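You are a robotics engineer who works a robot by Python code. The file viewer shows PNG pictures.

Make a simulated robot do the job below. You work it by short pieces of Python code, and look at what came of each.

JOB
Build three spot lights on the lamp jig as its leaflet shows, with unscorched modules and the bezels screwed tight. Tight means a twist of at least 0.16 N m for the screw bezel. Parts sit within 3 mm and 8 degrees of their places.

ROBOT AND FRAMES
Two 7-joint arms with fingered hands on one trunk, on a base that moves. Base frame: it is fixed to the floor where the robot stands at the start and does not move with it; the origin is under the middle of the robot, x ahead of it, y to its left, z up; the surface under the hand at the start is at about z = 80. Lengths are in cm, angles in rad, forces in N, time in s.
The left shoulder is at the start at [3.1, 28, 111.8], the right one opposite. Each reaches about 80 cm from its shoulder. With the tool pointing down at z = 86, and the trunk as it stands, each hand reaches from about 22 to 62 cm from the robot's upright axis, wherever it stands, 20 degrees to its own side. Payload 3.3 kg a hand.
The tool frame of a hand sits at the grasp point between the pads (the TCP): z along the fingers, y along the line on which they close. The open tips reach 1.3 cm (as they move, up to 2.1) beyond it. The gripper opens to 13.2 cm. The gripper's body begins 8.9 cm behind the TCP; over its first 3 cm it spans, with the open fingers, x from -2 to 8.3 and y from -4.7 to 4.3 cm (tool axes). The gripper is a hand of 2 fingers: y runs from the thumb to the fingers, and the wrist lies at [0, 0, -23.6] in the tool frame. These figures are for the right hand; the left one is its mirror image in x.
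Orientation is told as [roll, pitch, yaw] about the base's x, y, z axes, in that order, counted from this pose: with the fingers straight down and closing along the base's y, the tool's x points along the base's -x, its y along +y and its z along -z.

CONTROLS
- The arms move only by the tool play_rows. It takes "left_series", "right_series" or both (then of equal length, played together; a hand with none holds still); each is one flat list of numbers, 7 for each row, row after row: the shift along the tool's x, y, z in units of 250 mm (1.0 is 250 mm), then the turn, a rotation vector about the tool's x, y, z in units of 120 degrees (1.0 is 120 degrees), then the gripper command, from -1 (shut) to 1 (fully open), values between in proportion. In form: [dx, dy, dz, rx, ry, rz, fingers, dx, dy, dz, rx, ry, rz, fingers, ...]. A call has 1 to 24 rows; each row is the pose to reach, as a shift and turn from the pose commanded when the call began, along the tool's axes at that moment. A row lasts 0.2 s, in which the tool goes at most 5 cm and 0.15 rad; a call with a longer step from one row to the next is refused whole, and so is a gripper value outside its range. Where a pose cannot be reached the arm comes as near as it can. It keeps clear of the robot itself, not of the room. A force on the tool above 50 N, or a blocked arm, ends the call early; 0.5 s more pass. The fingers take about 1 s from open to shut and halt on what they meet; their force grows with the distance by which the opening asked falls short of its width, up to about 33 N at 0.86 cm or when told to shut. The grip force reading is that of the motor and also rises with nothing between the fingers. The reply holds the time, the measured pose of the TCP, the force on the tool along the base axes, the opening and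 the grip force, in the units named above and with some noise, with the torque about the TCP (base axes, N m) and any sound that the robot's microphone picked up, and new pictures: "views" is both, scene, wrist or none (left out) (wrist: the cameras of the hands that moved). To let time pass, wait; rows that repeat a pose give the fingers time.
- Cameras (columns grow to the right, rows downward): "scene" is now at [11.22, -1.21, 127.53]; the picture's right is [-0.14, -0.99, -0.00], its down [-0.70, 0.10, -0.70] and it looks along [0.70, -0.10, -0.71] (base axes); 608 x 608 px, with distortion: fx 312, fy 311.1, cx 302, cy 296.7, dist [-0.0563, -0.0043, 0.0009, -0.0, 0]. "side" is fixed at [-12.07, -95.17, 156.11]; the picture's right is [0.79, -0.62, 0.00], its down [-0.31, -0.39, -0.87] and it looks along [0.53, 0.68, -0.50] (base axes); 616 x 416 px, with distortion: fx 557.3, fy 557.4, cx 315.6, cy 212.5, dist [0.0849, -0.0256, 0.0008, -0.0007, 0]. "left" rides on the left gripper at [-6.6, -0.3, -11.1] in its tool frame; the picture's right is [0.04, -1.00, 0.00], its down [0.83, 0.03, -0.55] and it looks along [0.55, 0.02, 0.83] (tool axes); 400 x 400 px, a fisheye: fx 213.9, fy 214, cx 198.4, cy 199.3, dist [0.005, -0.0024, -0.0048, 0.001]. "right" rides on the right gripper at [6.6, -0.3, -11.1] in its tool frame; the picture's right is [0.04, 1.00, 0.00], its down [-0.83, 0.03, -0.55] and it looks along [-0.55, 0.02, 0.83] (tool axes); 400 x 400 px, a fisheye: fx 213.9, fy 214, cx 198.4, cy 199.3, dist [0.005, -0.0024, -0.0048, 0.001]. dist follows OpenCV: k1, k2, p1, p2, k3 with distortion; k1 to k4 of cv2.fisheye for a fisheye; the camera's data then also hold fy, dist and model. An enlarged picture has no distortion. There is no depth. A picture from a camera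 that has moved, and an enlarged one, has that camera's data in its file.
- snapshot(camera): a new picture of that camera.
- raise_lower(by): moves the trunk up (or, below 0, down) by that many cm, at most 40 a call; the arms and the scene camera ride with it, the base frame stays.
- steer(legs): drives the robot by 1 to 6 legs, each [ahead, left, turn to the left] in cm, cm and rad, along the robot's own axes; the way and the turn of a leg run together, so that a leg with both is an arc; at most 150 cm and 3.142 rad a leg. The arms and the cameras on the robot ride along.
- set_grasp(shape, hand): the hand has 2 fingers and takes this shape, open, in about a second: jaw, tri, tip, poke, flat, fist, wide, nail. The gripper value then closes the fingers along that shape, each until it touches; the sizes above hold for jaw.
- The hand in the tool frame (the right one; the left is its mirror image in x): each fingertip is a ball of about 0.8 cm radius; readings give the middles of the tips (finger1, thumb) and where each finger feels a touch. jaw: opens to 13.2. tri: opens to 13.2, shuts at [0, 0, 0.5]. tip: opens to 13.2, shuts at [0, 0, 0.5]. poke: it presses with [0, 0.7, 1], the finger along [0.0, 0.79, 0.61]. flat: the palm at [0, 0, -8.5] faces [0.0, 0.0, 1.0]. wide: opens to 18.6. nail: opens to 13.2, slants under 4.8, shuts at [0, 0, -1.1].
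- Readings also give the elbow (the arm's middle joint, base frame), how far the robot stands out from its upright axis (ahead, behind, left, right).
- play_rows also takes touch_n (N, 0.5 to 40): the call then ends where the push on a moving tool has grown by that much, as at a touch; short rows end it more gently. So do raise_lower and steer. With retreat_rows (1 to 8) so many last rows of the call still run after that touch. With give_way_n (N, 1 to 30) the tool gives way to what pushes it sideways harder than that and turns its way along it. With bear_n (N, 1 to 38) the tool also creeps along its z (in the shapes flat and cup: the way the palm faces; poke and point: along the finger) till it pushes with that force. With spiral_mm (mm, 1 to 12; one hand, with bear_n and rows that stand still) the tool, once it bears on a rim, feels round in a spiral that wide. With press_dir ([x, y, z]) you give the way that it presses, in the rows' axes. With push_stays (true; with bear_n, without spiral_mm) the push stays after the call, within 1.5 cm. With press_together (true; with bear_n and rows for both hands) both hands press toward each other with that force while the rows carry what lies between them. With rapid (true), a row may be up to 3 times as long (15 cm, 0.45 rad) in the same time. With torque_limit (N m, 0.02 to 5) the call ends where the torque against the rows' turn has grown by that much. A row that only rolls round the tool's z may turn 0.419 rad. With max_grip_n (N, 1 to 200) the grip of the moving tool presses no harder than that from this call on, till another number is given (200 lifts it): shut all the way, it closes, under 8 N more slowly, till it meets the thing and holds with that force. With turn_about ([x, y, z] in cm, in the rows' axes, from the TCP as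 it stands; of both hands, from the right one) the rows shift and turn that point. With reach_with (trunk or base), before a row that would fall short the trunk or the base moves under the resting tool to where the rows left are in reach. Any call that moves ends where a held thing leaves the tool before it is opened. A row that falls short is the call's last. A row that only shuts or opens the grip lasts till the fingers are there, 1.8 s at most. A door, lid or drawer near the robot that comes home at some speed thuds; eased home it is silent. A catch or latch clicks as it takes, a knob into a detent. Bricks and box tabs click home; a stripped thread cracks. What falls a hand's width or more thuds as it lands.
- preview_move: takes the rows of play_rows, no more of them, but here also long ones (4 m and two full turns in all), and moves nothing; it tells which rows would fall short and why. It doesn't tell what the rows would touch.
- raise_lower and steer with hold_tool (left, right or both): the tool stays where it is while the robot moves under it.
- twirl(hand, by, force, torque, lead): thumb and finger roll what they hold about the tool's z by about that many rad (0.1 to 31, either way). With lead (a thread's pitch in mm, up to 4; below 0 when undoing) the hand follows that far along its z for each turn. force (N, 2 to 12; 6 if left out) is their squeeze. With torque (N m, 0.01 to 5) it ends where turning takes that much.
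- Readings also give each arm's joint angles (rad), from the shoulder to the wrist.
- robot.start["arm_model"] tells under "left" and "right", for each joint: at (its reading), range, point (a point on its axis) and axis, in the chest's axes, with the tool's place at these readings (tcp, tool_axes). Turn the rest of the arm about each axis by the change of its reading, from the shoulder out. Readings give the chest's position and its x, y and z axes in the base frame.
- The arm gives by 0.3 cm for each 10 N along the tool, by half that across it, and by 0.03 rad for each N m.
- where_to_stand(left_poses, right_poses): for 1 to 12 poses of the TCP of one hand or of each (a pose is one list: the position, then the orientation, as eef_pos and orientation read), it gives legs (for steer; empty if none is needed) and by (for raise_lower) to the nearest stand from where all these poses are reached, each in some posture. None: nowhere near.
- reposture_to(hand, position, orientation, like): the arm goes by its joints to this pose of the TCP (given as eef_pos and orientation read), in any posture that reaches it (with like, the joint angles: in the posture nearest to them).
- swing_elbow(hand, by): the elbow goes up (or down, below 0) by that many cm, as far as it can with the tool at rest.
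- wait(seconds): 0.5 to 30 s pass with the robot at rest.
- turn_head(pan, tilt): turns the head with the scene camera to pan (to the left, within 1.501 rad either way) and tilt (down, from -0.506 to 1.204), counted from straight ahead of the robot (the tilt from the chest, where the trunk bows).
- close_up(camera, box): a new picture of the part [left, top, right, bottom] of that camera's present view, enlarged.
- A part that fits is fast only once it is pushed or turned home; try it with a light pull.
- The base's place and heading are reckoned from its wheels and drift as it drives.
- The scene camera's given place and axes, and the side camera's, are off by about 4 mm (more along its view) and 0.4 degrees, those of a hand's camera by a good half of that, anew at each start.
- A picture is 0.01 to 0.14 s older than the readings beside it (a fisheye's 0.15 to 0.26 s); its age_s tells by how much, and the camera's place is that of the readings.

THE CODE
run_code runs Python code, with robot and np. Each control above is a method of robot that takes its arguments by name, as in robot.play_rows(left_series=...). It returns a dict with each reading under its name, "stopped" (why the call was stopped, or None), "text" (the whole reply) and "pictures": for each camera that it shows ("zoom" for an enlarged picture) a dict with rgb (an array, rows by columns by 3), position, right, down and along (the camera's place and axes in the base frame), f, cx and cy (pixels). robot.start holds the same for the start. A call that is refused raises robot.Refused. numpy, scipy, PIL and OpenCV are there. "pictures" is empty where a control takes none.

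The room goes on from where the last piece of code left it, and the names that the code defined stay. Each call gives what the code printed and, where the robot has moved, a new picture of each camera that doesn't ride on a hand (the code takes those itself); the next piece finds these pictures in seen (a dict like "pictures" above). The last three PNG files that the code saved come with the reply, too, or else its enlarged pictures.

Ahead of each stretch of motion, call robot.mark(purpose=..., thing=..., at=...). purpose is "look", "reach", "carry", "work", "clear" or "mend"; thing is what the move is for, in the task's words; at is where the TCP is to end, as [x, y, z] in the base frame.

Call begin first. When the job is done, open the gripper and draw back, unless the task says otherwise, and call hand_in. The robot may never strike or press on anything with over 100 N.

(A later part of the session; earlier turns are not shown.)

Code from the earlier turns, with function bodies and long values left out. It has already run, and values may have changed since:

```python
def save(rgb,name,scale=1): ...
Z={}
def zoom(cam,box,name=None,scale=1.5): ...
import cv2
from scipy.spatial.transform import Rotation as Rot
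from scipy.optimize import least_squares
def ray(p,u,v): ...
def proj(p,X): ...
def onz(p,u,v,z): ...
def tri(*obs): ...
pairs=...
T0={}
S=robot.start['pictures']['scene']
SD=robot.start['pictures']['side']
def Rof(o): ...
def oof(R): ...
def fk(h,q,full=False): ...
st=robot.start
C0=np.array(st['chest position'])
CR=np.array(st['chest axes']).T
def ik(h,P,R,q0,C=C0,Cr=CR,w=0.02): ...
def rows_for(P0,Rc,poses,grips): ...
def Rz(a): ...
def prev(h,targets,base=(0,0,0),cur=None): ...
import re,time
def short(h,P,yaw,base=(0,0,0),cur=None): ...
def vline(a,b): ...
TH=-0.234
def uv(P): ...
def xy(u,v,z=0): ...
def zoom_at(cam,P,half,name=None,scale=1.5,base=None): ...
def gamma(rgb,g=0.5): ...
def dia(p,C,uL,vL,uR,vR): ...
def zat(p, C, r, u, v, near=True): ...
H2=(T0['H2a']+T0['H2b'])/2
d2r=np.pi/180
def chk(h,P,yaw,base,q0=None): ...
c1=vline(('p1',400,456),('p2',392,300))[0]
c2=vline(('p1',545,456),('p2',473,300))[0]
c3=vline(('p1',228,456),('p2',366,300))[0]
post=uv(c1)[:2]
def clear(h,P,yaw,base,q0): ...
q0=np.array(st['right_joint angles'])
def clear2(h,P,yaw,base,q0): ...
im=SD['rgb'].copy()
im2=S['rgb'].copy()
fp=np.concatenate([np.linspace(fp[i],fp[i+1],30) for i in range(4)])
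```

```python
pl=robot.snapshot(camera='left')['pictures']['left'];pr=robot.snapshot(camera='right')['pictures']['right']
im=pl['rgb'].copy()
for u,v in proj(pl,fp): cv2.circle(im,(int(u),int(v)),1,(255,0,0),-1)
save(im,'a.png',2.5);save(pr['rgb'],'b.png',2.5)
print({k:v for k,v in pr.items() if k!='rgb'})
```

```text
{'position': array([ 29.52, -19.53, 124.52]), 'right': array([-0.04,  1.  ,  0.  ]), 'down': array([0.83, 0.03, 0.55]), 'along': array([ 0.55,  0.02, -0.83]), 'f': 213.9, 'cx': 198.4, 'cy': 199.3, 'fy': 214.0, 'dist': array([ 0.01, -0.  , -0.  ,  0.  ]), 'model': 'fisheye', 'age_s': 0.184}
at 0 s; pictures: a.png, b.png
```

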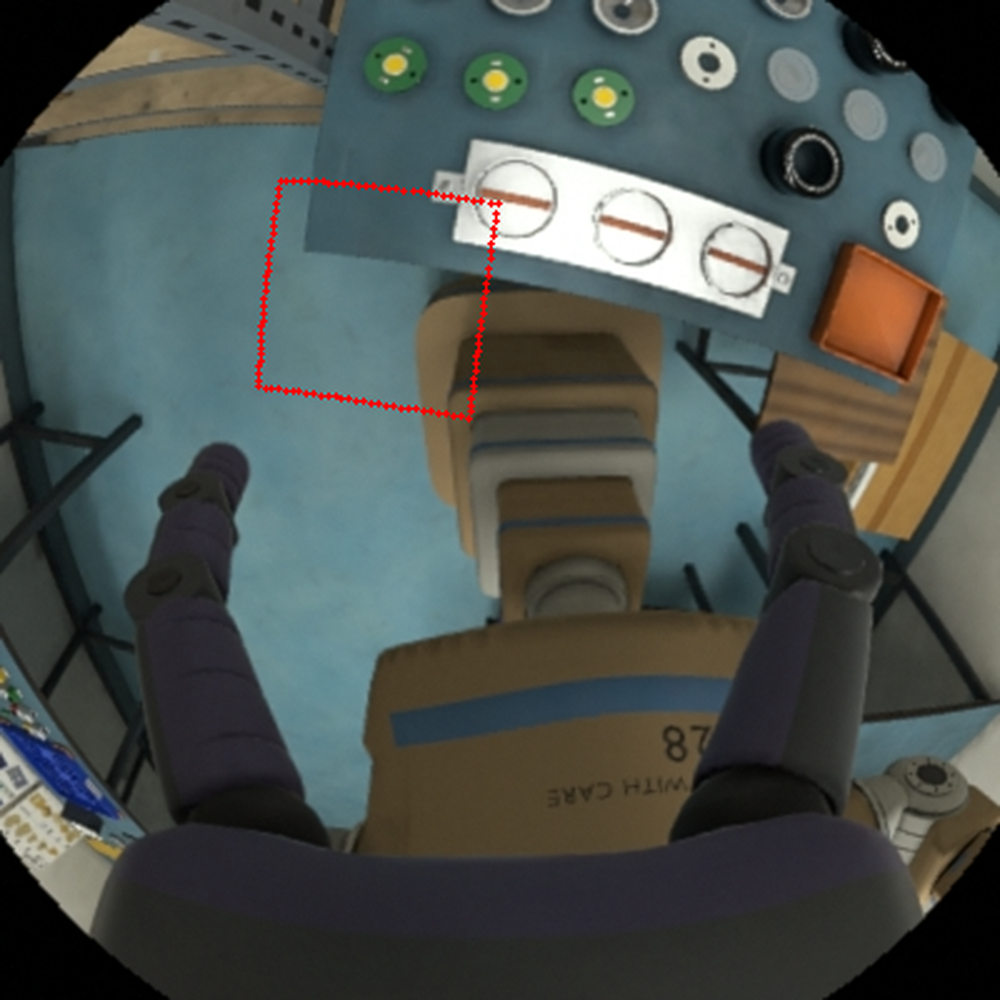

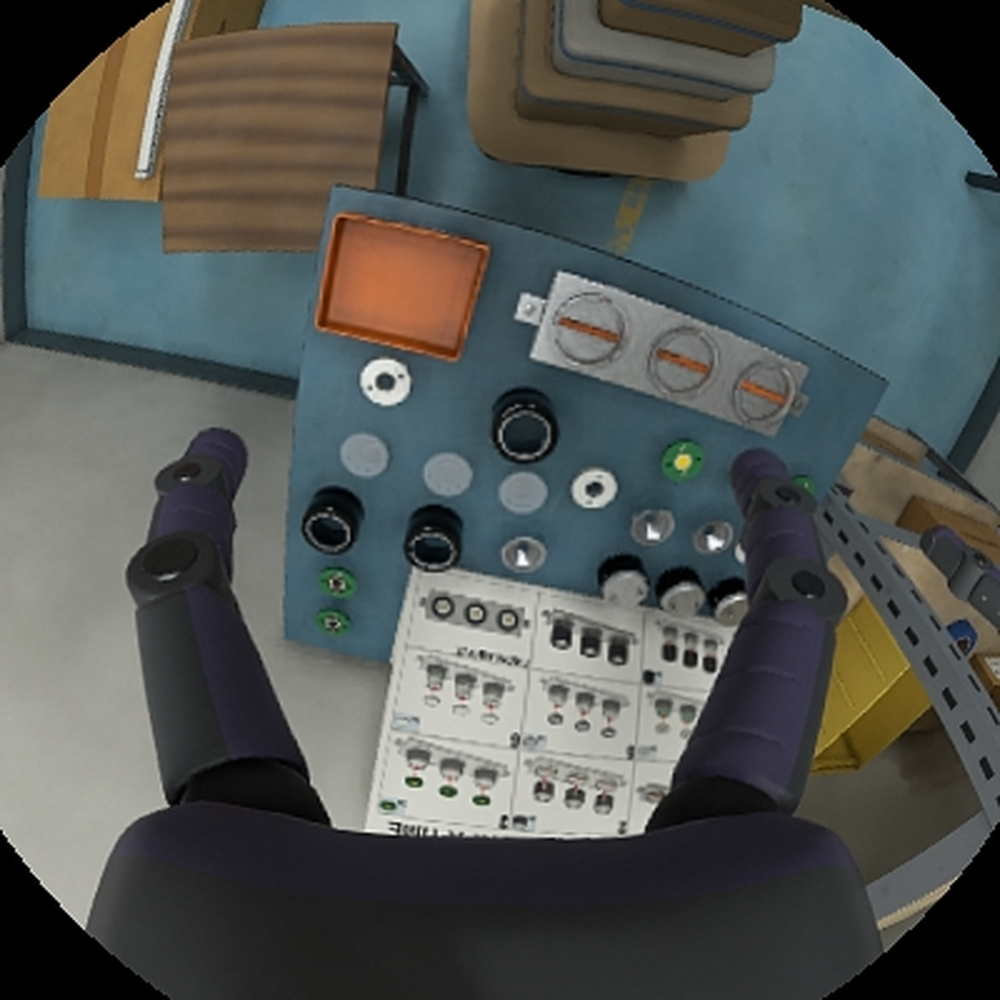

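```python
np.set_printoptions(precision=3,suppress=True,linewidth=150)
for i in range(3):
    r=robot.snapshot(camera='right');p=r['pictures']['right'];print(p['position'],p['along']*100,list(r.keys()))
print(r['text'])
from scipy.ndimage import map_coordinates,gaussian_filter,gaussian_filter1d
CAL={c:np.zeros(6) for c in('scene','side','left','right')}
def cor(p,cal=None):
    c=CAL[p['cam']] if cal is None else cal
    M=np.stack([p['right'],p['down'],p['along']],1);U,_,Vt=np.linalg.svd(M);M=U@Vt
    q=dict(p);q['position']=p['position']+M@c[:3];M=M@Rot.from_rotvec(c[3:]).as_matrix()
    q['right'],q['down'],q['along']=M.T;q.pop('cam');q['camname']=p['cam'];return q
def look(cam,P,size,name=None,scale=1.5):
    """enlarged picture round P, about size cm wide"""
    b=robot.snapshot(camera=cam)['pictures'][cam];b['cam']=cam;bc=cor(b)
    P=np.array(P,float);d=P-bc['position'];D=np.linalg.norm(d);d/=D
    e1=np.cross(d,[0.1,0.2,1]);e1/=np.linalg.norm(e1);e2=np.cross(d,e1)
    pts=proj(bc,[P+size/2*(np.cos(a)*e1+np.sin(a)*e2) for a in np.arange(0,6.28,.3)])
    H,W=b['rgb'].shape[:2];lo=np.maximum(pts.min(0),0);hi=np.minimum(pts.max(0),[W,H])
    p=robot.close_up(camera=cam,box=[int(lo[0]),int(lo[1]),int(np.ceil(hi[0])),int(np.ceil(hi[1]))])['pictures']['zoom'];p['cam']=cam
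    if name: Z[name]=p
    return p
def circ(C,r,n=90):
    a=np.linspace(0,2*np.pi,n,endpoint=False);return np.array(C,float)+r*np.stack([np.cos(a),np.sin(a),0*a],1)
def fitc(p,C,r,s=(0.3,0.15,0.07),fixr=False,arc=None,pol=0,chan=None,n=120,minq=0.25,ex=None):
    """fit a level circle at the height of C; arc=(middle angle, half width) limits the part used"""
    pc=cor(p) if 'cam' in p else p;pc=dict(pc);pc['scale']=1
    I=np.asarray(p['rgb'],float); I=np.sqrt(I)*16
    I=I if chan is None else chan(I)[...,None]
    C=np.array(C,float);a=np.linspace(0,2*np.pi,n,endpoint=False)
    if arc is not None:
        arcs=arc if isinstance(arc,list) else [arc];m=np.zeros(n,bool)
        for c_,h_ in arcs: m|=np.abs((a-c_+np.pi)%(2*np.pi)-np.pi)<=h_
        a=a[m]
    U=np.stack([np.cos(a),np.sin(a),0*a],1)
    pxcm=np.linalg.norm(np.diff(proj(pc,[C,C+0.1*pc['right']]),axis=0))*10
    for si in s:
        pad=3.5/pxcm;ts=np.arange(-si-pad,si+pad,0.35/pxcm)
        X=C+(r+ts[None,:,None])*U[:,None,:];px=proj(pc,X.reshape(-1,3))
        pr_=np.stack([map_coordinates(I[...,k],[px[:,1],px[:,0]],order=1,mode='nearest') for k in range(I.shape[2])],-1).reshape(len(a),len(ts),-1)
        g=gaussian_filter1d(pr_,3,axis=1,order=1)
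        G=np.linalg.norm(g,axis=2) if pol==0 else np.maximum(pol*g.mean(2),0)
        G0=G.copy();G[:,np.abs(ts)>si]=0;j=G.argmax(1);ii=np.arange(len(a));j=np.clip(j,1,len(ts)-2);w=G0[ii,j]
        den=G0[ii,j-1]-2*G0[ii,j]+G0[ii,j+1];off=np.clip(np.where(den<0,0.5*(G0[ii,j-1]-G0[ii,j+1])/np.minimum(den,-1e-9),0),-1,1)
        t=ts[j]+off*(ts[1]-ts[0]);ok=(w>minq*np.percentile(w,70))&(w>=G0[ii,j-1])&(w>=G0[ii,j+1])
        E=C+(r+t[:,None])*U;E=E[ok]
        def f(x): return np.hypot(E[:,0]-x[0],E[:,1]-x[1])-(r if fixr else x[2])
        best=None
        for k in range(12):
            x0=np.r_[C[:2]+(np.random.randn(2)*si*.5 if k else 0),r]
            so=least_squares(f,x0,loss='cauchy',f_scale=max(0.7/pxcm,0.008))
            if best is None or so.cost<best.cost: best=so
        C=np.r_[best.x[:2],C[2]];r=r if fixr else best.x[2];res=f(best.x)
    inl=np.abs(res)<max(1.5/pxcm,0.02)
    return dict(C=C,r=r,rms=float(np.sqrt(np.mean(res[inl]**2))) if inl.any() else 9,frac=inl.sum()/len(a),E=E[inl],px=proj(pc,C)[0],p=p)
def show(p,name,fits=(),circles=(),pts=(),scale=2,g=1,ret=False):
    pc=dict(cor(p) if 'cam' in p else p);pc['scale']=scale
    im=cv2.resize(gamma(p['rgb'],g),None,fx=scale,fy=scale,interpolation=cv2.INTER_CUBIC)
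    def dot(X,col,rad=1):
        for u,v in proj(pc,X):
            if abs(u)<5000 and abs(v)<5000: cv2.circle(im,(int(round(u*16)),int(round(v*16))),int(rad*16),col,-1,cv2.LINE_AA,4)
    for f in fits: dot(circ(f['C'],f['r'],48),(255,0,0),.7);dot([f['C']],(255,0,0),1.2)
    for C,r in circles: dot(circ(C,r,48 if r>.6 else 12),(0,255,255),.7)
    if len(pts): dot(pts,(255,0,255),1.5)
    if ret: return im
    save(im,name+'.png')
def sheet(ims,name,cols=3):
    h=max(i.shape[0] for i in ims);w=max(i.shape[1] for i in ims);rows=-(-len(ims)//cols)
    o=np.zeros((rows*h,cols*w,3),np.uint8)
    for k,i in enumerate(ims): o[k//cols*h:k//cols*h+i.shape[0],k%cols*w:k%cols*w+i.shape[1]]=i
    save(o,name+'.png')
ims=[]
for cam in('scene','side','left','right'):
    p=look(cam,T0['M3'],9);f=fitc(p,T0['M3'],0.7,s=(.6,.3,.1),chan=lambda I:I[...,0]-I[...,2],pol=-1)
    print(cam,p['rgb'].shape,p['f'],f['C'],f['r'],f['rms'],f['frac']);ims.append(show(p,'',[f],scale=1,ret=True))
sheet(ims,'a',2)
```

```text
[ 29.52 -19.53 124.52] [ 55.16   2.33 -83.38] ['stopped', 'text', 'taken', 'pictures']
[ 29.52 -19.53 124.52] [ 55.16   2.33 -83.38] ['stopped', 'text', 'taken', 'pictures']
[ 29.52 -19.53 124.52] [ 55.16   2.33 -83.38] ['stopped', 'text', 'taken', 'pictures']
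taken
scene (608, 608, 3) 3553.7 [53.636  0.337 80.474] 0.6933377356737466 0.0035515486834024244 1.0
side (417, 616, 3) 6282.5 [53.573  0.233 80.474] 0.6816920035622149 0.004734354837967653 1.0
left (400, 400, 3) 884.8 [53.692 -0.581 80.474] 0.6956854498563313 0.0017117655618621077 1.0
right (400, 400, 3) 1492.2 [53.679 -0.016 80.474] 0.687572497073509 0.003084120129066164 1.0
at 0 s; pictures: a.png
```

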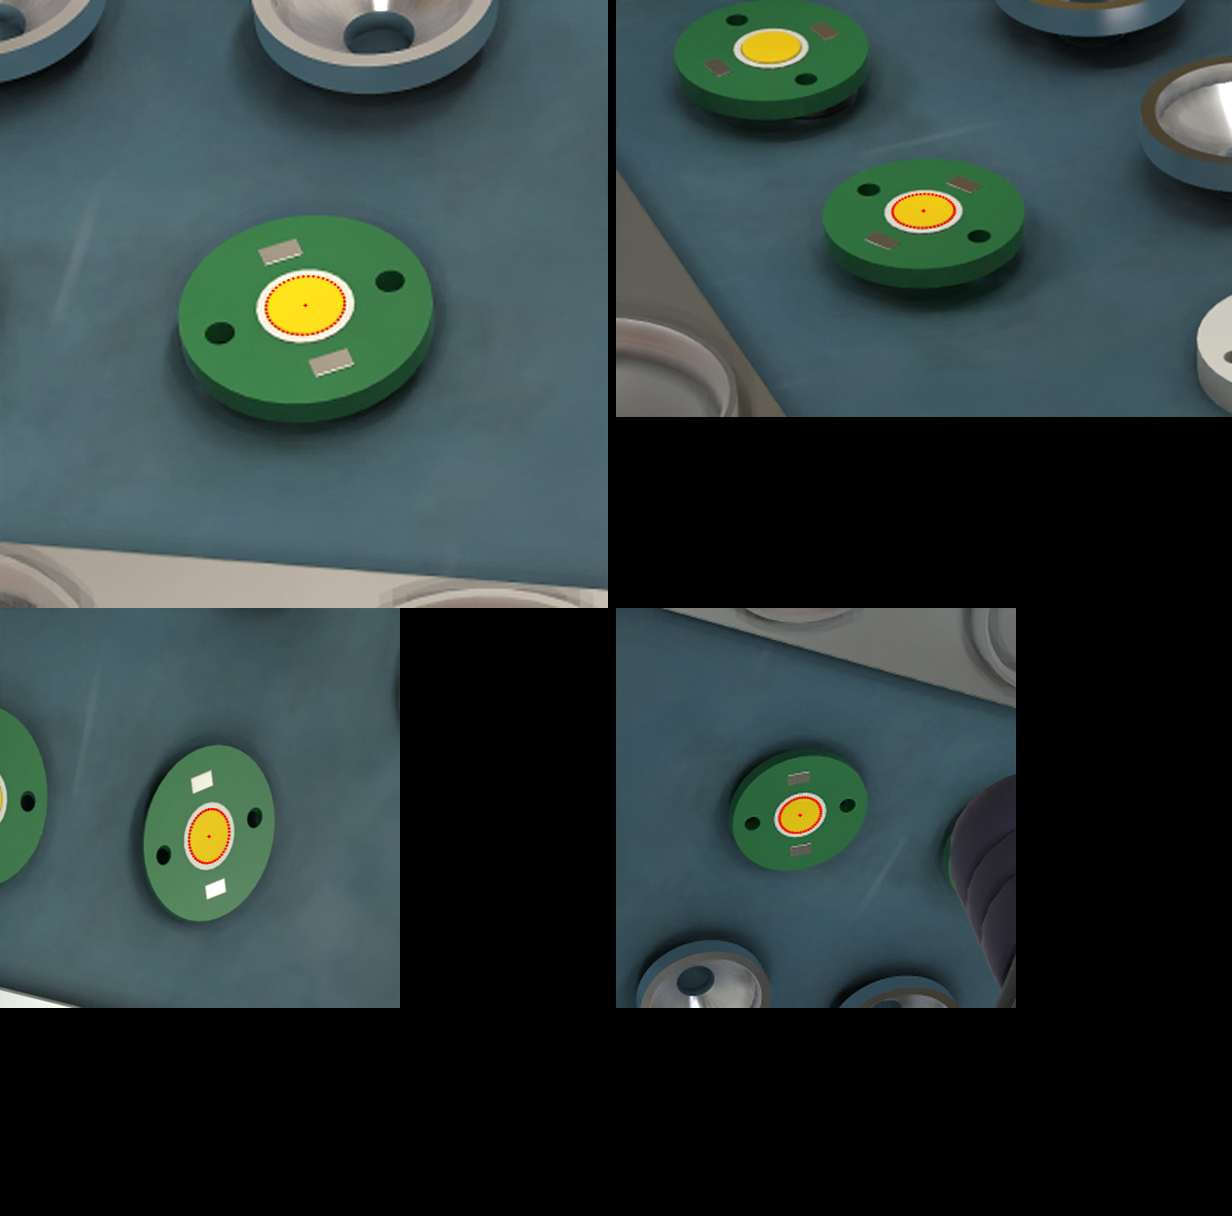

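```python
OBS=[];STAND=0;POSEID=0
FEAT={}
def addobs(name,f,sig=0.015):
    p=f['p'];q={k:v for k,v in p.items() if k not in('rgb','scale')}
    OBS.append(dict(name=name,p=q,px=np.array(f['px']),stand=STAND if p['cam']!='side' else 0,pose=POSEID,sig=sig))
    FEAT.setdefault(name,np.array(f['C']))
yel=lambda I:I[...,0]-I[...,2]
lum=lambda I:I.mean(2)
T0['H1']=(T0['H1a']+T0['H1b'])/2;T0['H2']=H2;T0['H3']=(T0['H3a']+T0['H3b'])/2
for k in'123': T0['S'+k]=(T0['S%sa'%k]+T0['S%sb'%k])/2
off={'scene':np.zeros(3),'side':np.zeros(3),'left':np.array([.05,-.9,0]),'right':np.array([.05,-.33,0])}
ims=[]
for cam in('scene','side','left','right'):
    for n in('M1','M2','M3','H1','H2','H3','B1','B2','B3'):
        if cam=='left' and n in('H1','B2','B3'): continue
        if cam=='right' and n in('M1','M2','H1'): continue
        C=T0[n]+off[cam];p=look(cam,C,8)
        try:
            if n[0]=='M': f=fitc(p,C,0.69,s=(.45,.2,.08),chan=yel,pol=-1)
            elif n[0]=='H': f=fitc(p,C,0.95,s=(.4,.2,.08),chan=lum,pol=1)
            else: f=fitc(p,C,2.2,s=(.4,.2,.08),chan=lum,pol=-1)
        except Exception as e: print(cam,n,e);continue
        print(cam,n,f['C'],'%.3f %.3f %.2f'%(f['r'],f['rms'],f['frac']))
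        if f['frac']>.7: addobs(n,f)
        ims.append(cv2.resize(show(p,'',[f],scale=1,ret=True),None,fx=300/p['rgb'].shape[1],fy=300/p['rgb'].shape[1],interpolation=cv2.INTER_AREA))
sheet(ims,'a',6)
```

```text
scene M1 [57.005 15.373 80.346] 0.694 0.004 1.00
scene M2 [54.975  8.175 80.384] 0.693 0.004 1.00
scene M3 [53.637  0.339 80.474] 0.694 0.003 1.00
scene H1 [64.865 12.38  79.786] 0.952 0.007 1.00
scene H2 [57.546 -8.102 79.943] 0.951 0.006 1.00
scene H3 [ 46.817 -28.308  80.105] 0.948 0.005 1.00
scene B1 [ 50.257 -15.746  83.263] 2.218 0.006 1.00
scene B2 [ 63.352 -24.066  83.281] 2.212 0.007 1.00
scene B3 [ 61.443 -34.568  83.364] 2.209 0.007 1.00
side M1 [56.845 15.199 80.346] 0.685 0.006 1.00
side M2 [54.865  8.057 80.384] 0.685 0.006 1.00
side M3 [53.568  0.231 80.474] 0.683 0.005 1.00
side H1 [64.704 12.276 79.786] 0.941 0.007 1.00
side H2 [57.495 -8.15  79.943] 0.942 0.005 1.00
side H3 [ 46.877 -28.311  80.105] 0.940 0.004 1.00
side B1 [ 50.208 -15.788  83.263] 2.206 0.004 1.00
side B2 [ 63.32  -24.05   83.281] 2.206 0.004 1.00
side B3 [ 61.463 -34.582  83.364] 2.205 0.004 1.00
left M1 [57.021 14.605 80.346] 0.699 0.002 1.00
left M2 [54.986  7.33  80.384] 0.700 0.002 1.00
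left M3 [53.695 -0.574 80.474] 0.697 0.002 1.00
left H2 [57.698 -9.086 79.943] 0.957 0.005 1.00
left H3 [ 46.926 -29.365  80.105] 0.951 0.004 1.00
left B1 [ 50.3   -16.795  83.263] 2.248 0.003 1.00
right M3 [53.677 -0.014 80.474] 0.688 0.003 1.00
right H2 [57.609 -8.457 79.943] 0.950 0.005 1.00
right H3 [ 46.896 -28.641  80.105] 0.949 0.005 1.00
right B1 [ 50.292 -16.083  83.263] 2.218 0.004 1.00
right B2 [ 63.445 -24.443  83.281] 2.217 0.004 1.00
right B3 [ 61.552 -34.959  83.364] 2.213 0.004 1.00
at 0 s; pictures: a.png
```

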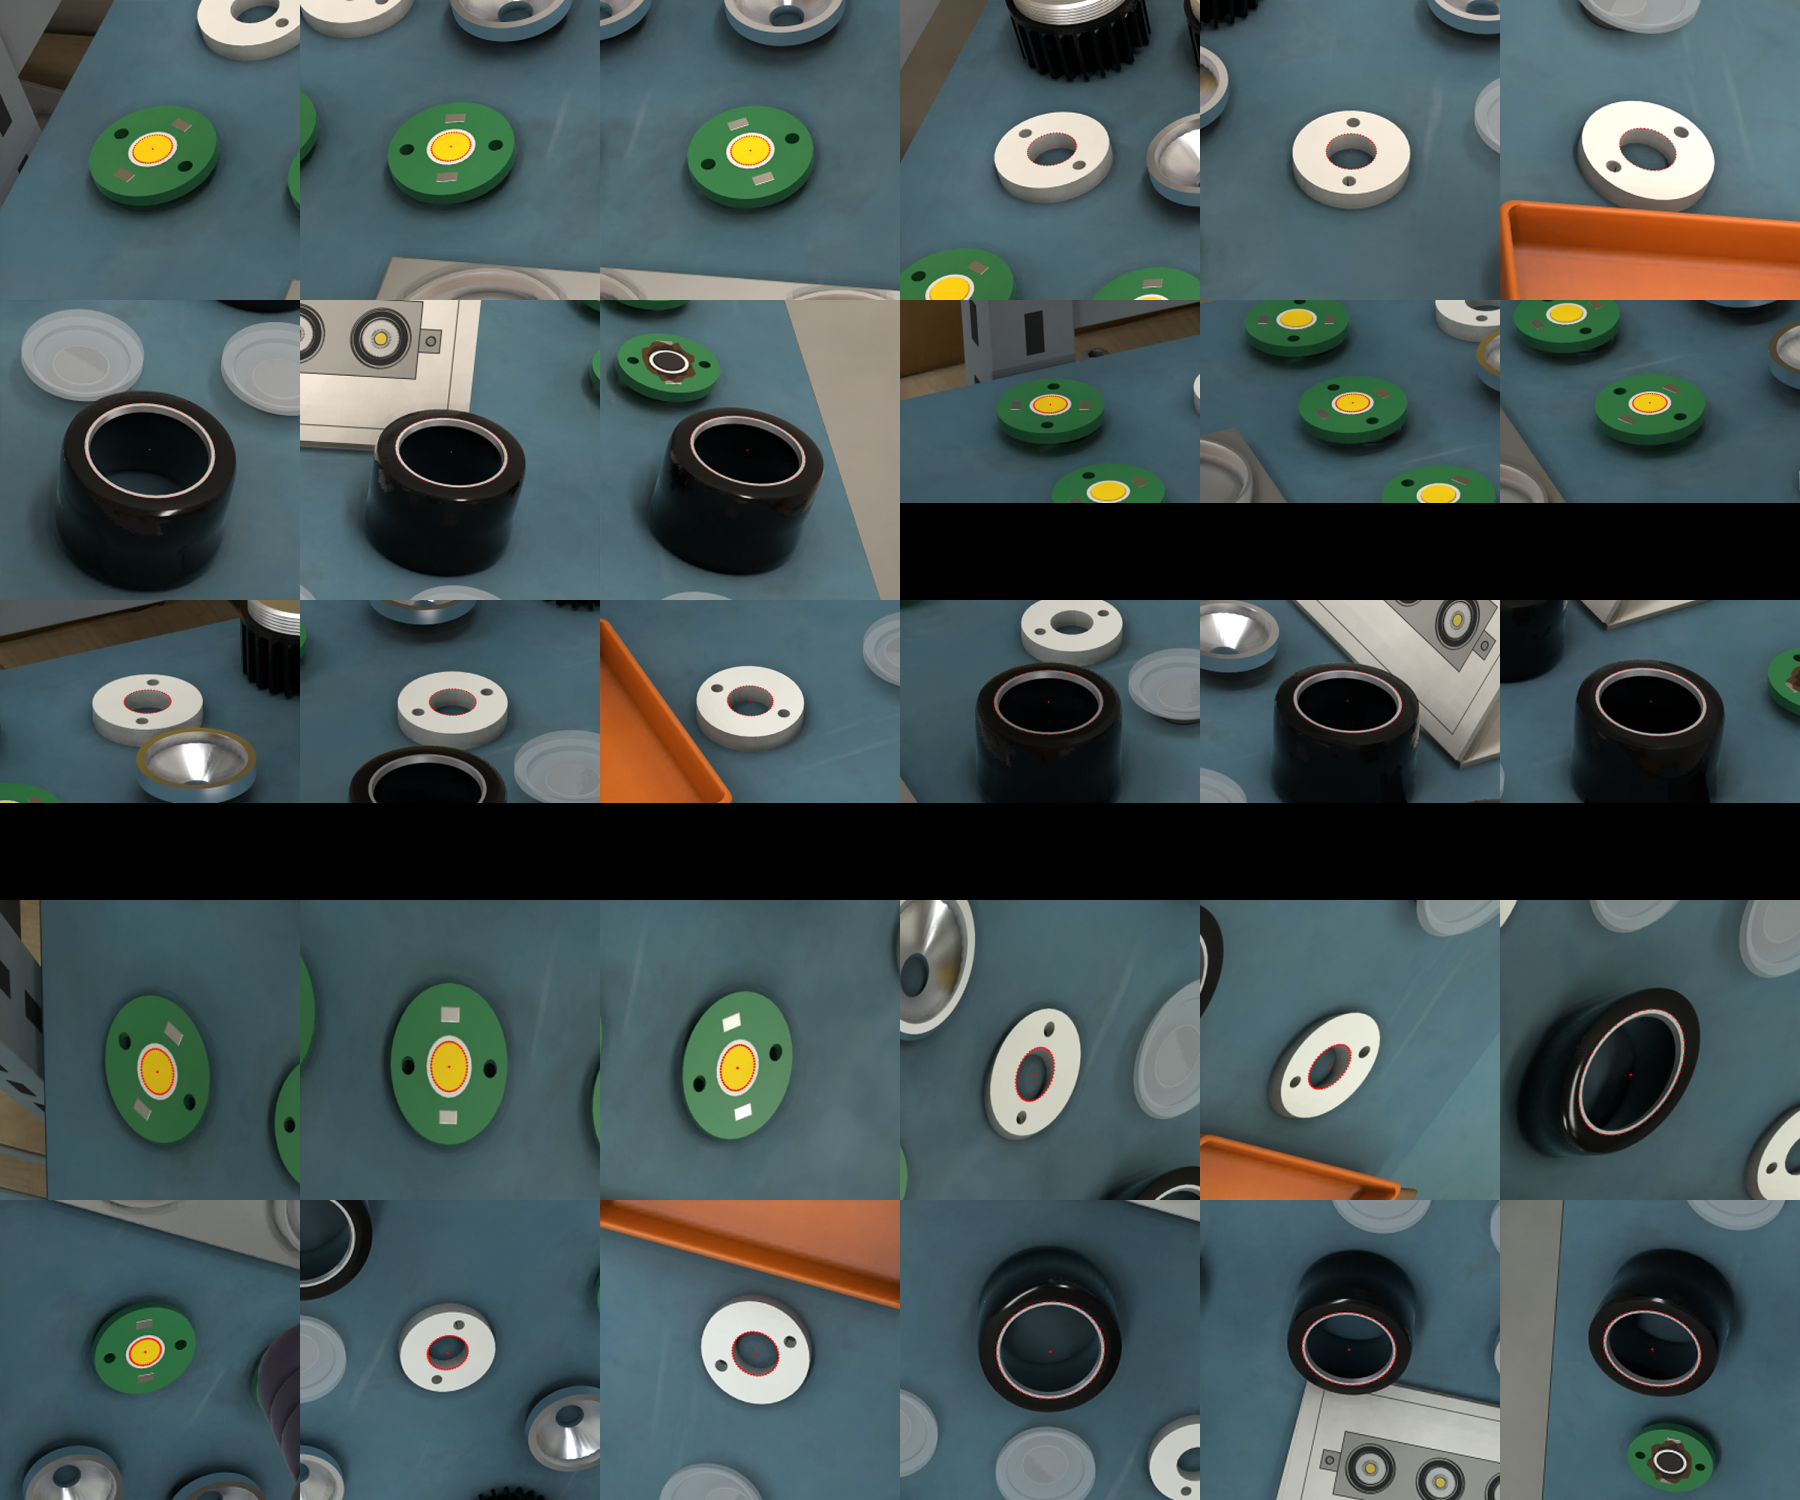

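```python
def rvm(w): return Rot.from_rotvec(w).as_matrix()
LEVEL=[['M1','M2','M3'],['H1','H2','H3'],['B1','B2','B3']]
XF={}
PN={}
def bundle(verbose=True,sp=0.03,sr=0.001):
    global XF,PN
    cams=['scene','side','left','right'];names=sorted({o['name'] for o in OBS})
    stands=sorted({o['stand'] for o in OBS}-{STAND})
    keys=sorted({(o['p']['cam'],o['pose']) for o in OBS if o['p']['cam']!='side'})
    M=[];P=[];dc=[]
    for o in OBS:
        p=o['p'];m=np.stack([p['right'],p['down'],p['along']],1);U,_,Vt=np.linalg.svd(m);m=U@Vt
        q=dict(p);q['right'],q['down'],q['along']=np.eye(3);dc.append(ray(q,*o['px'])[1]);M.append(m);P.append(p['position'])
    M=np.array(M);P=np.array(P,float);dc=np.array(dc)
    ci=np.array([cams.index(o['p']['cam']) for o in OBS]);ni=np.array([names.index(o['name']) for o in OBS])
    si=np.array([stands.index(o['stand'])+1 if o['stand']!=STAND else 0 for o in OBS])
    ki=np.array([keys.index((o['p']['cam'],o['pose']))+1 if o['p']['cam']!='side' else 0 for o in OBS])
    sig=np.array([o['sig'] for o in OBS]);X0=np.array([FEAT[n] for n in names])
    pri=np.array([[.4,.4,.6]+[.007]*3]*2+[[.25,.25,.35]+[.005]*3]*2)
    nS,nK,nN=len(stands),len(keys),len(names)
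    def un(x):
        return x[:24].reshape(4,6),x[24:24+3*nN].reshape(-1,3),np.r_[np.zeros((1,3)),x[24+3*nN:24+3*nN+3*nS].reshape(-1,3)],np.r_[np.zeros((1,6)),x[24+3*nN+3*nS:].reshape(-1,6)]
    piv=np.array([50,0,0])
    def f(x,raw=False):
        c,X,T,K=un(x);e=c[ci]+K[ki]
        o=P+np.einsum('nij,nj->ni',M,e[:,:3]);d=np.einsum('nij,nj->ni',M,Rot.from_rotvec(e[:,3:]).apply(dc))
        Rs=Rot.from_rotvec(np.c_[0*T[si,:2],T[si,2]]);o=Rs.apply(o-piv)+piv+np.c_[T[si,:2],0*si];d=Rs.apply(d)
        w=X[ni]-o;r=w-d*(w*d).sum(1,keepdims=True)
        if raw: return r
        r=r/sig[:,None];r=r/np.sqrt(np.sqrt(1+(r**2).sum(1,keepdims=True)/9))
        lv=[]
        for g in LEVEL:
            g=[names.index(n) for n in g if n in names]
            lv+=[(X[a,2]-X[g[0],2])/.015 for a in g[1:]]
        return np.r_[r.ravel(),(c/pri).ravel(),(T[1:]/[2,2,.03]).ravel(),(K[1:]/([sp]*3+[sr]*3)).ravel(),lv,(X-X0).ravel()/1.0]
    x0=np.r_[np.array([CAL[c] for c in cams]).ravel(),X0.ravel(),np.array([XF.get(s,np.zeros(3)) for s in stands]).ravel(),np.array([PN.get(k,np.zeros(6)) for k in keys]).ravel()]
    so=least_squares(f,x0,method='lm',x_scale='jac');c,X,T,K=un(so.x)
    cov=np.sqrt(np.diag(np.linalg.inv(so.jac.T@so.jac)));sc,sX,_,_=un(cov)
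    for i,k in enumerate(cams): CAL[k]=c[i].copy()
    for i,n in enumerate(names): FEAT[n]=X[i].copy()
    XF={s:T[i+1].copy() for i,s in enumerate(stands)};PN={k:K[i+1].copy() for i,k in enumerate(keys)}
    r=np.linalg.norm(f(so.x,True),axis=1)
    if verbose:
        for i,k in enumerate(cams): print(k,c[i]*[1,1,1,100,100,100],'+-',sc[i]*[1,1,1,100,100,100])
        print('rms %.3f'%np.sqrt((r**2).mean()),'worst',[(OBS[i]['name'],OBS[i]['p']['cam'],OBS[i]['pose'],round(r[i],3)) for i in np.argsort(-r)[:3]],'XF',XF,'cost %.1f'%so.cost,len(OBS))
        if verbose>1:
            for i,n in enumerate(names): print(n,X[i],sX[i])
bundle(2)
```

```text
scene [ 0.369  0.117  0.25   0.584 -0.056  0.118] +- [0.178 0.187 0.213 0.23  0.253 0.203]
side [ 0.062  0.082 -0.36   0.26   0.062  0.237] +- [0.269 0.233 0.471 0.139 0.217 0.18 ]
left [-0.364 -0.208  0.268 -0.179  0.003  0.084] +- [0.175 0.174 0.201 0.341 0.226 0.248]
right [ 0.051  0.02  -0.05  -0.148  0.129  0.036] +- [0.161 0.169 0.178 0.293 0.252 0.232]
rms 0.003 worst [('H3', 'scene', 0, np.float64(0.006)), ('H3', 'left', 0, np.float64(0.005)), ('B1', 'left', 0, np.float64(0.005))] XF {} cost 5.6 30
B1 [ 50.189 -15.993  83.645] [0.174 0.155 0.203]
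B2 [ 63.273 -24.287  83.646] [0.204 0.175 0.203]
B3 [ 61.453 -34.765  83.643] [0.204 0.192 0.203]
H1 [64.577 11.839 80.407] [0.222 0.2   0.211]
H2 [57.437 -8.421 80.405] [0.191 0.162 0.211]
H3 [ 46.86  -28.472  80.408] [0.176 0.169 0.21 ]
M1 [56.75  14.783 80.967] [0.205 0.201 0.21 ]
M2 [54.769  7.68  80.965] [0.195 0.181 0.21 ]
M3 [53.513 -0.06  80.968] [0.187 0.166 0.21 ]
at 0 s; pictures: none, as the robot has not moved
```

```python
for k in('c1','c2','c3','p1'): Z[k]['cam']='scene'
for k in('s1','s2','s3','p2','p3'): Z[k]['cam']='side'
T1={}
for k,o in pairs.items():
    T1[k]=tri(*[(cor(Z[a]),u,v) for a,u,v in o])[0]
for k in'123':
    T1['S'+k]=(T1['S%sa'%k]+T1['S%sb'%k])/2;T1['H'+k]=FEAT['H'+k].copy()
ang=lambda a,b:np.degrees(np.arctan2(*(np.array(a)-np.array(b))[1::-1]))%180
for k in sorted(T1):
    if len(k)==2: print(k,T1[k],uv(T1[k]), ang(T1[k+'a'],T1[k+'b']) if k+'a' in T1 else '')
print('jig',ang(T1['N1'],T1['N3']),T1['J_nl'],T1['J_fr'],T1['tabR'])
cc=vline((cor(Z['p1']),400,456),(cor(Z['p2']),392,300))[0];print('post',uv(cc))
for P,y in [([22,36,95],0.0),([20,42,98],0.8),([18,45,100],1.2),([15,48,95],1.57),([24,34,105],1.57)]:
    q,e=ik('left',P,Rof([0,0,y]),st['left_joint angles'],w=.3);pts=fk('left',q,True)[2]@CR.T+C0
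    print(P,y,q,round(e,2),pts[3],pts[4],prev('left',[(P,y)])['text'].split('\n')[0][:160])
```

```text
B1 [ 50.19  -15.982  83.661] [52.528 -3.909 83.661] 
B2 [ 63.285 -24.265  83.628] [67.187 -8.93  83.628] 
B3 [ 61.451 -34.743  83.647] [ 67.832 -19.547  83.647] 
H1 [64.577 11.839 80.407] [60.072 26.49  80.407] 45.70294778905663
H2 [57.437 -8.421 80.405] [57.824  5.127 80.405] 169.4079249819194
H3 [ 46.86  -28.472  80.408] [ 52.185 -16.83   80.408] 111.37022002505603
L1 [ 57.739 -15.533  81.115] [59.767 -1.721 81.115] 
L2 [ 55.978 -22.89   81.137] [59.76  -9.286 81.137] 
L3 [ 54.087 -30.817  81.138] [ 59.758 -17.436  81.138] 
M1 [56.699 14.759 81.045] [51.732 27.503 81.045] 52.15618379840342
M2 [54.729  7.664 81.017] [51.46  20.145 81.017] 85.21226101085632
M3 [53.469 -0.069 81.032] [52.027 12.33  81.032] 105.05233554705121
N1 [45.472  6.638 81.381] [42.693 17.001 81.381] 
N2 [43.387 -2.175 81.321] [42.709  7.944 81.321] 
N3 [ 41.314 -11.011  81.258] [42.741 -1.131 81.258] 
R1 [62.315  5.56  81.52 ] [59.328 19.858 81.52 ] 
R2 [61.097 -1.824 81.471] [59.855 12.392 81.471] 
R3 [ 65.133 -14.987  81.513] [66.833  0.524 81.513] 
S1 [72.198 11.089 83.459] [67.659 27.527 83.459] 60.678635730061714
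S2 [70.402  3.731 83.461] [67.619 19.953 83.461] 86.51444179777818
S3 [68.605 -3.63  83.471] [67.577 12.377 83.471] 111.22196955072833
jig 76.74263162124849 [42.547 11.411 80.566] [ 44.145 -15.832  80.608] [ 38.665 -16.786  79.852]
post [51.725 34.509 95.811]
[22, 36, 95] 0.0 [ 2.937  1.025 -2.478  2.483 -1.317  0.643 -1.9  ] 1.57 [  9.515  52.076 127.324] [ 20.533  35.585 124.782] left hand would fall short: row 1 (row 1: joint 1, 4 at its end (1 is at the shoulder); short by 4.3 cm and 0.0 rad; the last pose is in reach with the trunk mo
[20, 42, 98] 0.8 [ 2.937  0.972 -2.489  2.459 -1.436  0.662 -1.183] 4.62 [  9.845  51.178 128.506] [ 21.063  34.943 125.277] left hand would fall short: row 1 (row 1: joint 1, 5 at its end (1 is at the shoulder); short by 8.0 cm and 0.157 rad; another posture of the arm reaches the la
[18, 45, 100] 1.2 [ 2.937  0.879 -2.536  2.453 -1.436  0.686 -0.798] 7.76 [ 10.424  49.49  130.408] [ 21.633  33.745 125.283] left hand would fall short: row 1 (row 1: joint 1, 5 at its end (1 is at the shoulder); short by 13.5 cm and 0.349 rad; another posture of the arm reaches the l
[15, 48, 95] 1.57 [ 2.864  0.938 -2.536  2.483 -1.436  0.626 -0.402] 10.04 [ 11.349  50.618 128.599] [ 21.977  34.556 123.223] left hand would fall short: row 1 (row 1: joint 1, 5 at its end (1 is at the shoulder); short by 15.9 cm and 0.506 rad; another posture of the arm reaches the l
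[24, 34, 105] 1.57 [ 2.937  0.836 -2.179  2.307 -1.436  0.908 -0.321] 1.67 [ 10.1    48.139 131.975] [ 19.914  30.718 132.087] left hand would fall short: row 1 (row 1: joint 1, 5 at its end (1 is at the shoulder); short by 2.0 cm and 0.087 rad; another posture of the arm reaches the la
at 0 s; pictures: scene, side
```

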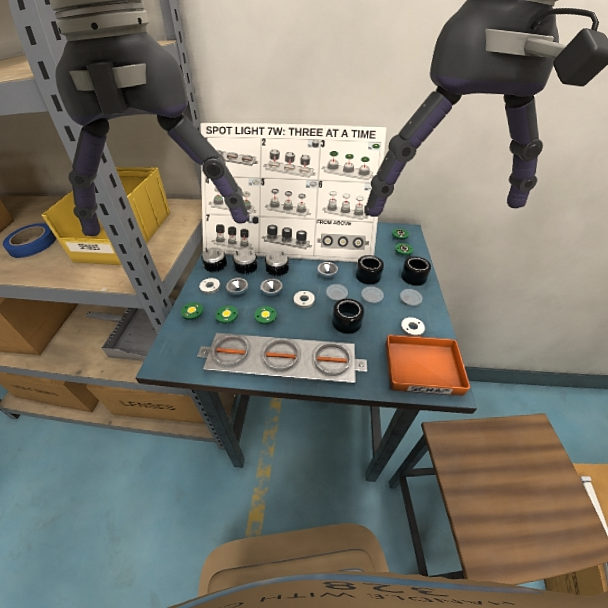

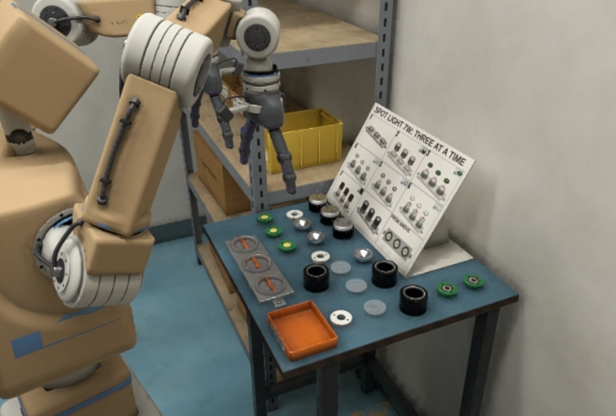

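```python
def prevp(h,poses,base=(0,0,0),cur=None):
    cur=cur or st
    P0=np.array(cur[h+'_eef_pos']);Rc=Rof(cur[h+'_orientation'])
    B=Rz(base[2]);ps=[(B.T@(np.array(P)-[base[0],base[1],0])+([-.35,-.12,0] if any(base) else 0),B.T@R) for P,R in poses]
    return robot.preview_move(**{h+'_series':rows_for(P0,Rc,ps,[0]*len(ps))})['text'].split('\n')[0]
def Rt(psi,tau=0): return Rof([0,tau*d2r,TH+psi*d2r])
for P,y in [([26,19,106],0.8),([27,18,104],0.5)]:
    q,e=ik('left',P,Rof([0,0,y]),st['left_joint angles'],w=.3);pts=fk('left',q,True)[2]@CR.T+C0
    print(P,y,q,round(e,2),pts[3],pts[4],prev('left',[(P,y)])['text'].split('\n')[0][:160])
for (u,v,hd) in [(14.5,41,0),(14,41,-0.06)]:
    b=xy(u,v);base=(b[0],b[1],TH+hd);print(u,v,hd,base)
    for n,zs,psi,tau in [('S3',(83.5,90),42,0),('S2',(83.5,90),42,0),('S1',(83.5,90),42,-12),('N3',(84,90),58,-12),('N2',(84,90,94),0,0),('N1',(84,90,94),0,0),('N3',(84,90,94),0,0),('H3',(81.5,88),35,0),('R3',(82,88),0,0),('L3',(82,88),0,0)]:
        print(' ',n,prevp('right',[(np.r_[T1[n][:2],z],Rt(psi,tau)) for z in zs],base)[:230])
```

```text
[26, 19, 106] 0.8 [ 2.86   0.451 -2.024  2.181 -1.005  0.974 -0.58 ] 0.02 [ 13.261  38.473 137.252] [ 20.28   20.105 133.622] every row is in reach
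[27, 18, 104] 0.5 [ 2.81   0.409 -2.054  2.185 -0.942  0.901 -0.838] 0.02 [ 14.733  37.361 137.052] [ 21.628  19.274 132.038] every row is in reach
14.5 41 0 (np.float64(23.61151167270132), np.float64(36.52049447269148), -0.234)
  S3 every row is in reach
  S2 every row is in reach
  S1 every row is in reach
  N3 right hand would fall short: row 2 (row 2: joint 3, 5 at its end (1 is at the shoulder); short by 3.9 cm and 0.0 rad; another posture of the arm reaches the last pose; with reach_with the robot looks for a place from which the row
  N2 every row is in reach
  N1 every row is in reach
  N3 every row is in reach
  H3 every row is in reach
  R3 every row is in reach
  L3 right hand would fall short: row 2 (row 2: joint 3 at its end (1 is at the shoulder); short by 3.1 cm and 0.0 rad; another posture of the arm reaches the last pose; with reach_with the robot looks for a place from which the rows a
14 41 -0.06 (np.float64(23.12513832369021), np.float64(36.63642965014733), -0.29400000000000004)
  S3 right hand would fall short: row 2 (row 2: joint 3 at its end (1 is at the shoulder); short by 1.9 cm and 0.0 rad; another posture of the arm reaches the last pose; with reach_with the robot looks for a place from which the rows a
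  S2 right hand would fall short: row 2 (row 2: joint 3 at its end (1 is at the shoulder); short by 2.2 cm and 0.0 rad; another posture of the arm reaches the last pose; with reach_with the robot looks for a place from which the rows a
  S1 every row is in reach
  N3 every row is in reach
  N2 every row is in reach
  N1 every row is in reach
  N3 every row is in reach
  H3 every row is in reach
  R3 right hand would fall short: row 1, 2 (row 1: joint 3 at its end (1 is at the shoulder); short by 0.9 cm and 0.0 rad; another posture of the arm reaches the last pose; with reach_with the robot looks for a place from which the row
  L3 right hand would fall short: row 1, 2 (row 1: joint 3 at its end (1 is at the shoulder); short by 3.0 cm and 0.0 rad; another posture of the arm reaches the last pose; with reach_with the robot looks for a place from which the row
at 0 s; pictures: scene, side
```

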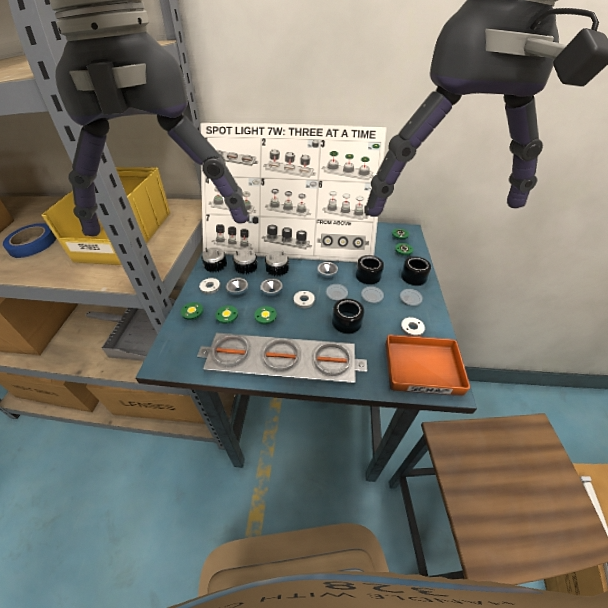

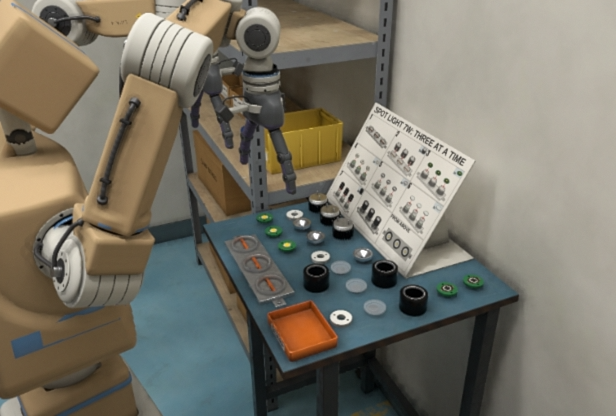

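```python
qs=np.array([2.0,0.3,-2.3,1.5,-0.95,0.4,1.0])
def feas(Pr,dz,R=None):
    q,e=ik('right',np.array(Pr,float)+[-.35,-.12,-dz],Rof([0,0,0]) if R is None else R,qs,w=0.02);return e<0.05
for dz in(0,6,12):
  for z in(82,88,94):
    out=[]
    for y in(-14,-24,-33,-42):
        xs=[x for x in (18,20,22,24,26,28,50,52,53,54,55,56,57,58) if feas([x,y,z],dz)]
        out.append((y,min(xs),max(xs)))
    print(dz,z,out)
```

```text
0 82 [(-14, 22, 53), (-24, 26, 55), (-33, 26, 55), (-42, 24, 53)]
0 88 [(-14, 24, 53), (-24, 28, 54), (-33, 28, 54), (-42, 28, 52)]
0 94 [(-14, 22, 52), (-24, 28, 53), (-33, 26, 52), (-42, 50, 50)]
6 82 [(-14, 20, 53), (-24, 24, 55), (-33, 24, 54), (-42, 20, 53)]
6 88 [(-14, 22, 53), (-24, 26, 55), (-33, 26, 55), (-42, 24, 53)]
6 94 [(-14, 24, 53), (-24, 28, 54), (-33, 28, 54), (-42, 28, 52)]
12 82 [(-14, 18, 50), (-24, 20, 53), (-33, 18, 53), (-42, 18, 52)]
12 88 [(-14, 20, 53), (-24, 24, 55), (-33, 24, 54), (-42, 20, 53)]
12 94 [(-14, 22, 53), (-24, 26, 55), (-33, 26, 55), (-42, 24, 53)]
at 0 s; pictures: none, as the robot has not moved
```

```python
from scipy.spatial.transform import Slerp
CUR=dict(robot.start);GR={'left':1.0,'right':1.0}
def upd(r,quiet=False,h='right'):
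    global POSEID
    CUR.update({k:v for k,v in r.items() if k not in('pictures',)});POSEID+=1
    if not quiet:
        P=np.array(CUR[h+'_eef_pos']);o=np.array(CUR[h+'_orientation'])
        print('t=%.1f'%CUR['clock'],'stop:',r.get('stopped'),'P',P,'o',o,'F',CUR[h+'_force'],'T',CUR[h+'_torque'],'w',CUR[h+'_grip_width'],'gf',CUR[h+'_grasp_force'],'tips',CUR[h+'_fingertips'])
        print('   q',CUR[h+'_joint angles'],'elbow uv',uv(CUR[h+'_elbow']))
        for l in r['text'].split('\n'):
            if not re.match(r'(clock|left_|right_|trunk travel|robot x|stands out|chest|head pan)',l): print('   |',l)
            elif 'touch' in l or 'mean' in l: print('   |',l)
    return r
def pose(h='right'): return np.array(CUR[h+'_eef_pos'],float),Rof(CUR[h+'_orientation'])
def gv(w): return float(np.clip(2*w/13.2-1,-1,1))
def path(P0,Ra,wps,v=4.0,w=0.13,rad=3.0,n=None,ease=True):
    """wps: list of (P,R); corners rounded; returns poses per row and the way-point parameter of each"""
    Ps=[P0]+[np.array(a,float) for a,_ in wps];Rs=[Ra]+[b for _,b in wps];m=len(wps)
    rots=Rot.from_matrix(np.array(Rs));sl=Slerp(np.arange(m+1),rots)
    L=[np.linalg.norm(Ps[i+1]-Ps[i]) for i in range(m)]
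    s=np.linspace(0,m,200*m+1);X=np.stack([np.interp(s,np.arange(m+1),[p[k] for p in Ps]) for k in range(3)],1)
    rads=rad if isinstance(rad,(list,tuple)) else [rad]*m
    for i in range(1,m):
        if L[i-1]<1e-6 or L[i]<1e-6 or rads[i-1]<=0: continue
        a=min(rads[i-1]/L[i-1],.5);b=min(rads[i-1]/L[i],.5);A=Ps[i]+(Ps[i-1]-Ps[i])*a;B=Ps[i]+(Ps[i+1]-Ps[i])*b
        k=(s>i-a)&(s<i+b);t=np.where(s[k]<i,.5+.5*(s[k]-i)/a,.5+.5*(s[k]-i)/b)[:,None]
        X[k]=(1-t)**2*A+2*t*(1-t)*Ps[i]+t**2*B
    RR=sl(s);da=(RR[:-1].inv()*RR[1:]).magnitude();dx=np.linalg.norm(np.diff(X,axis=0),axis=1)
    vs=np.array(v if isinstance(v,(list,tuple)) else [v]*m)[np.minimum(s[:-1].astype(int),m-1)]
    c=np.r_[0,np.cumsum(np.maximum(np.maximum(dx/vs,da/w),1e-9))]
    N=n or max(1,int(np.ceil(c[-1]+(1.5 if ease and c[-1]>1 else 0))))
    if ease and N>2:
        vel=np.ones(N);vel[0]=.5;vel[-1]=.3;vel[-2]=.7;t=np.cumsum(vel)/vel.sum()
    else: t=np.arange(1,N+1)/N
    sp=np.interp(t*c[-1],c,s);sp[-1]=m
    Xp=np.stack([np.interp(sp,s,X[:,k]) for k in range(3)],1)
    return list(zip(Xp,sl(sp).as_matrix())),sp
def series(h,wps,width=None,gspan=None,hold=0,**kw):
    P0,Ra=pose(h);ps,sp=path(P0,Ra,wps,**kw);g0=GR[h];g1=g0 if width is None else gv(width)
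    if gspan is None: gs=[g1]*len(ps)
    else: gs=list(g0+(g1-g0)*np.clip((sp-gspan[0])/(gspan[1]-gspan[0]),0,1))
    ps=ps+[ps[-1]]*hold;gs=gs+[g1]*hold
    return rows_for(P0,Ra,ps,gs),g1
def go(wps,h='right',width=None,gspan=None,hold=0,opts={},dry=False,quiet=False,**kw):
    rows,g1=series(h,wps,width,gspan,hold,**kw)
    t=robot.preview_move(**{h+'_series':rows})['text']
    if not t.startswith('every') or dry or len(rows)>24*7:
        print('NOT RUN',len(rows)//7,t);
        if not dry: raise RuntimeError('preview failed')
        return None
    r=robot.play_rows(**{h+'_series':rows},**opts);GR[h]=g1;return upd(r,quiet,h)
robot.mark(purpose='reach',thing='heat sink',at=[68.6,-3.6,83.5])
r=upd(robot.raise_lower(by=8));print(r['text'])
```

```text
t=1.5 stop: None P [ 36.27 -19.23 121.31] o [0.002 0.003 0.001] F [-0.2, 0.1, -0.2] T [0.0, 0.03, 0.01] w 13.18 gf 0.0 tips [[-0.08, 7.4, 0.48], [-0.02, -7.33, 0.5]]
   q [2.752, 0.093, -2.3, 1.388, -1.468, 1.206, 0.89] elbow uv [ 21.986 -23.965 146.06 ]
clock: 1.5
left_eef_pos: [40.22, 7.95, 119.19]
left_orientation: [0.002, 0.003, 0.0]
left_force: [0.3, 0.2, 0.5]
left_torque: [-0.02, -0.03, -0.02]
left_grip_width: 13.18
left_grasp_force: 0.0
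left_shape: jaw
left_fingertips: [[0.04, 7.31, 0.5], [0.04, -7.54, 0.52]]
left_joint angles: [2.731, -0.208, -2.553, 1.248, -0.499, 1.403, -1.449]
left_elbow: [16.55, 20.35, 144.25]
right_eef_pos: [36.27, -19.23, 121.31]
right_orientation: [0.002, 0.003, 0.001]
right_force: [-0.2, 0.1, -0.2]
right_torque: [0.0, 0.03, 0.01]
right_grip_width: 13.18
right_grasp_force: 0.0
right_shape: jaw
right_fingertips: [[-0.08, 7.4, 0.48], [-0.02, -7.33, 0.5]]
right_joint angles: [2.752, 0.093, -2.3, 1.388, -1.468, 1.206, 0.89]
right_elbow: [15.83, -28.41, 146.06]
trunk travel left (down, up): [-48.0, 28.1]
robot x, y, heading: [-0.35, -0.12, -0.003]
stands out: [49.3, 28.0, 34.1, 35.8]
chest position: [1.03, 0.0, 119.86]
chest axes: [[0.9996, 0.0, -0.0281], [0.0, 1.0, 0.0007], [0.0281, -0.0007, 0.9996]]
head pan, tilt: [-0.138, 0.785]
at 2 s; pictures: scene, side
```

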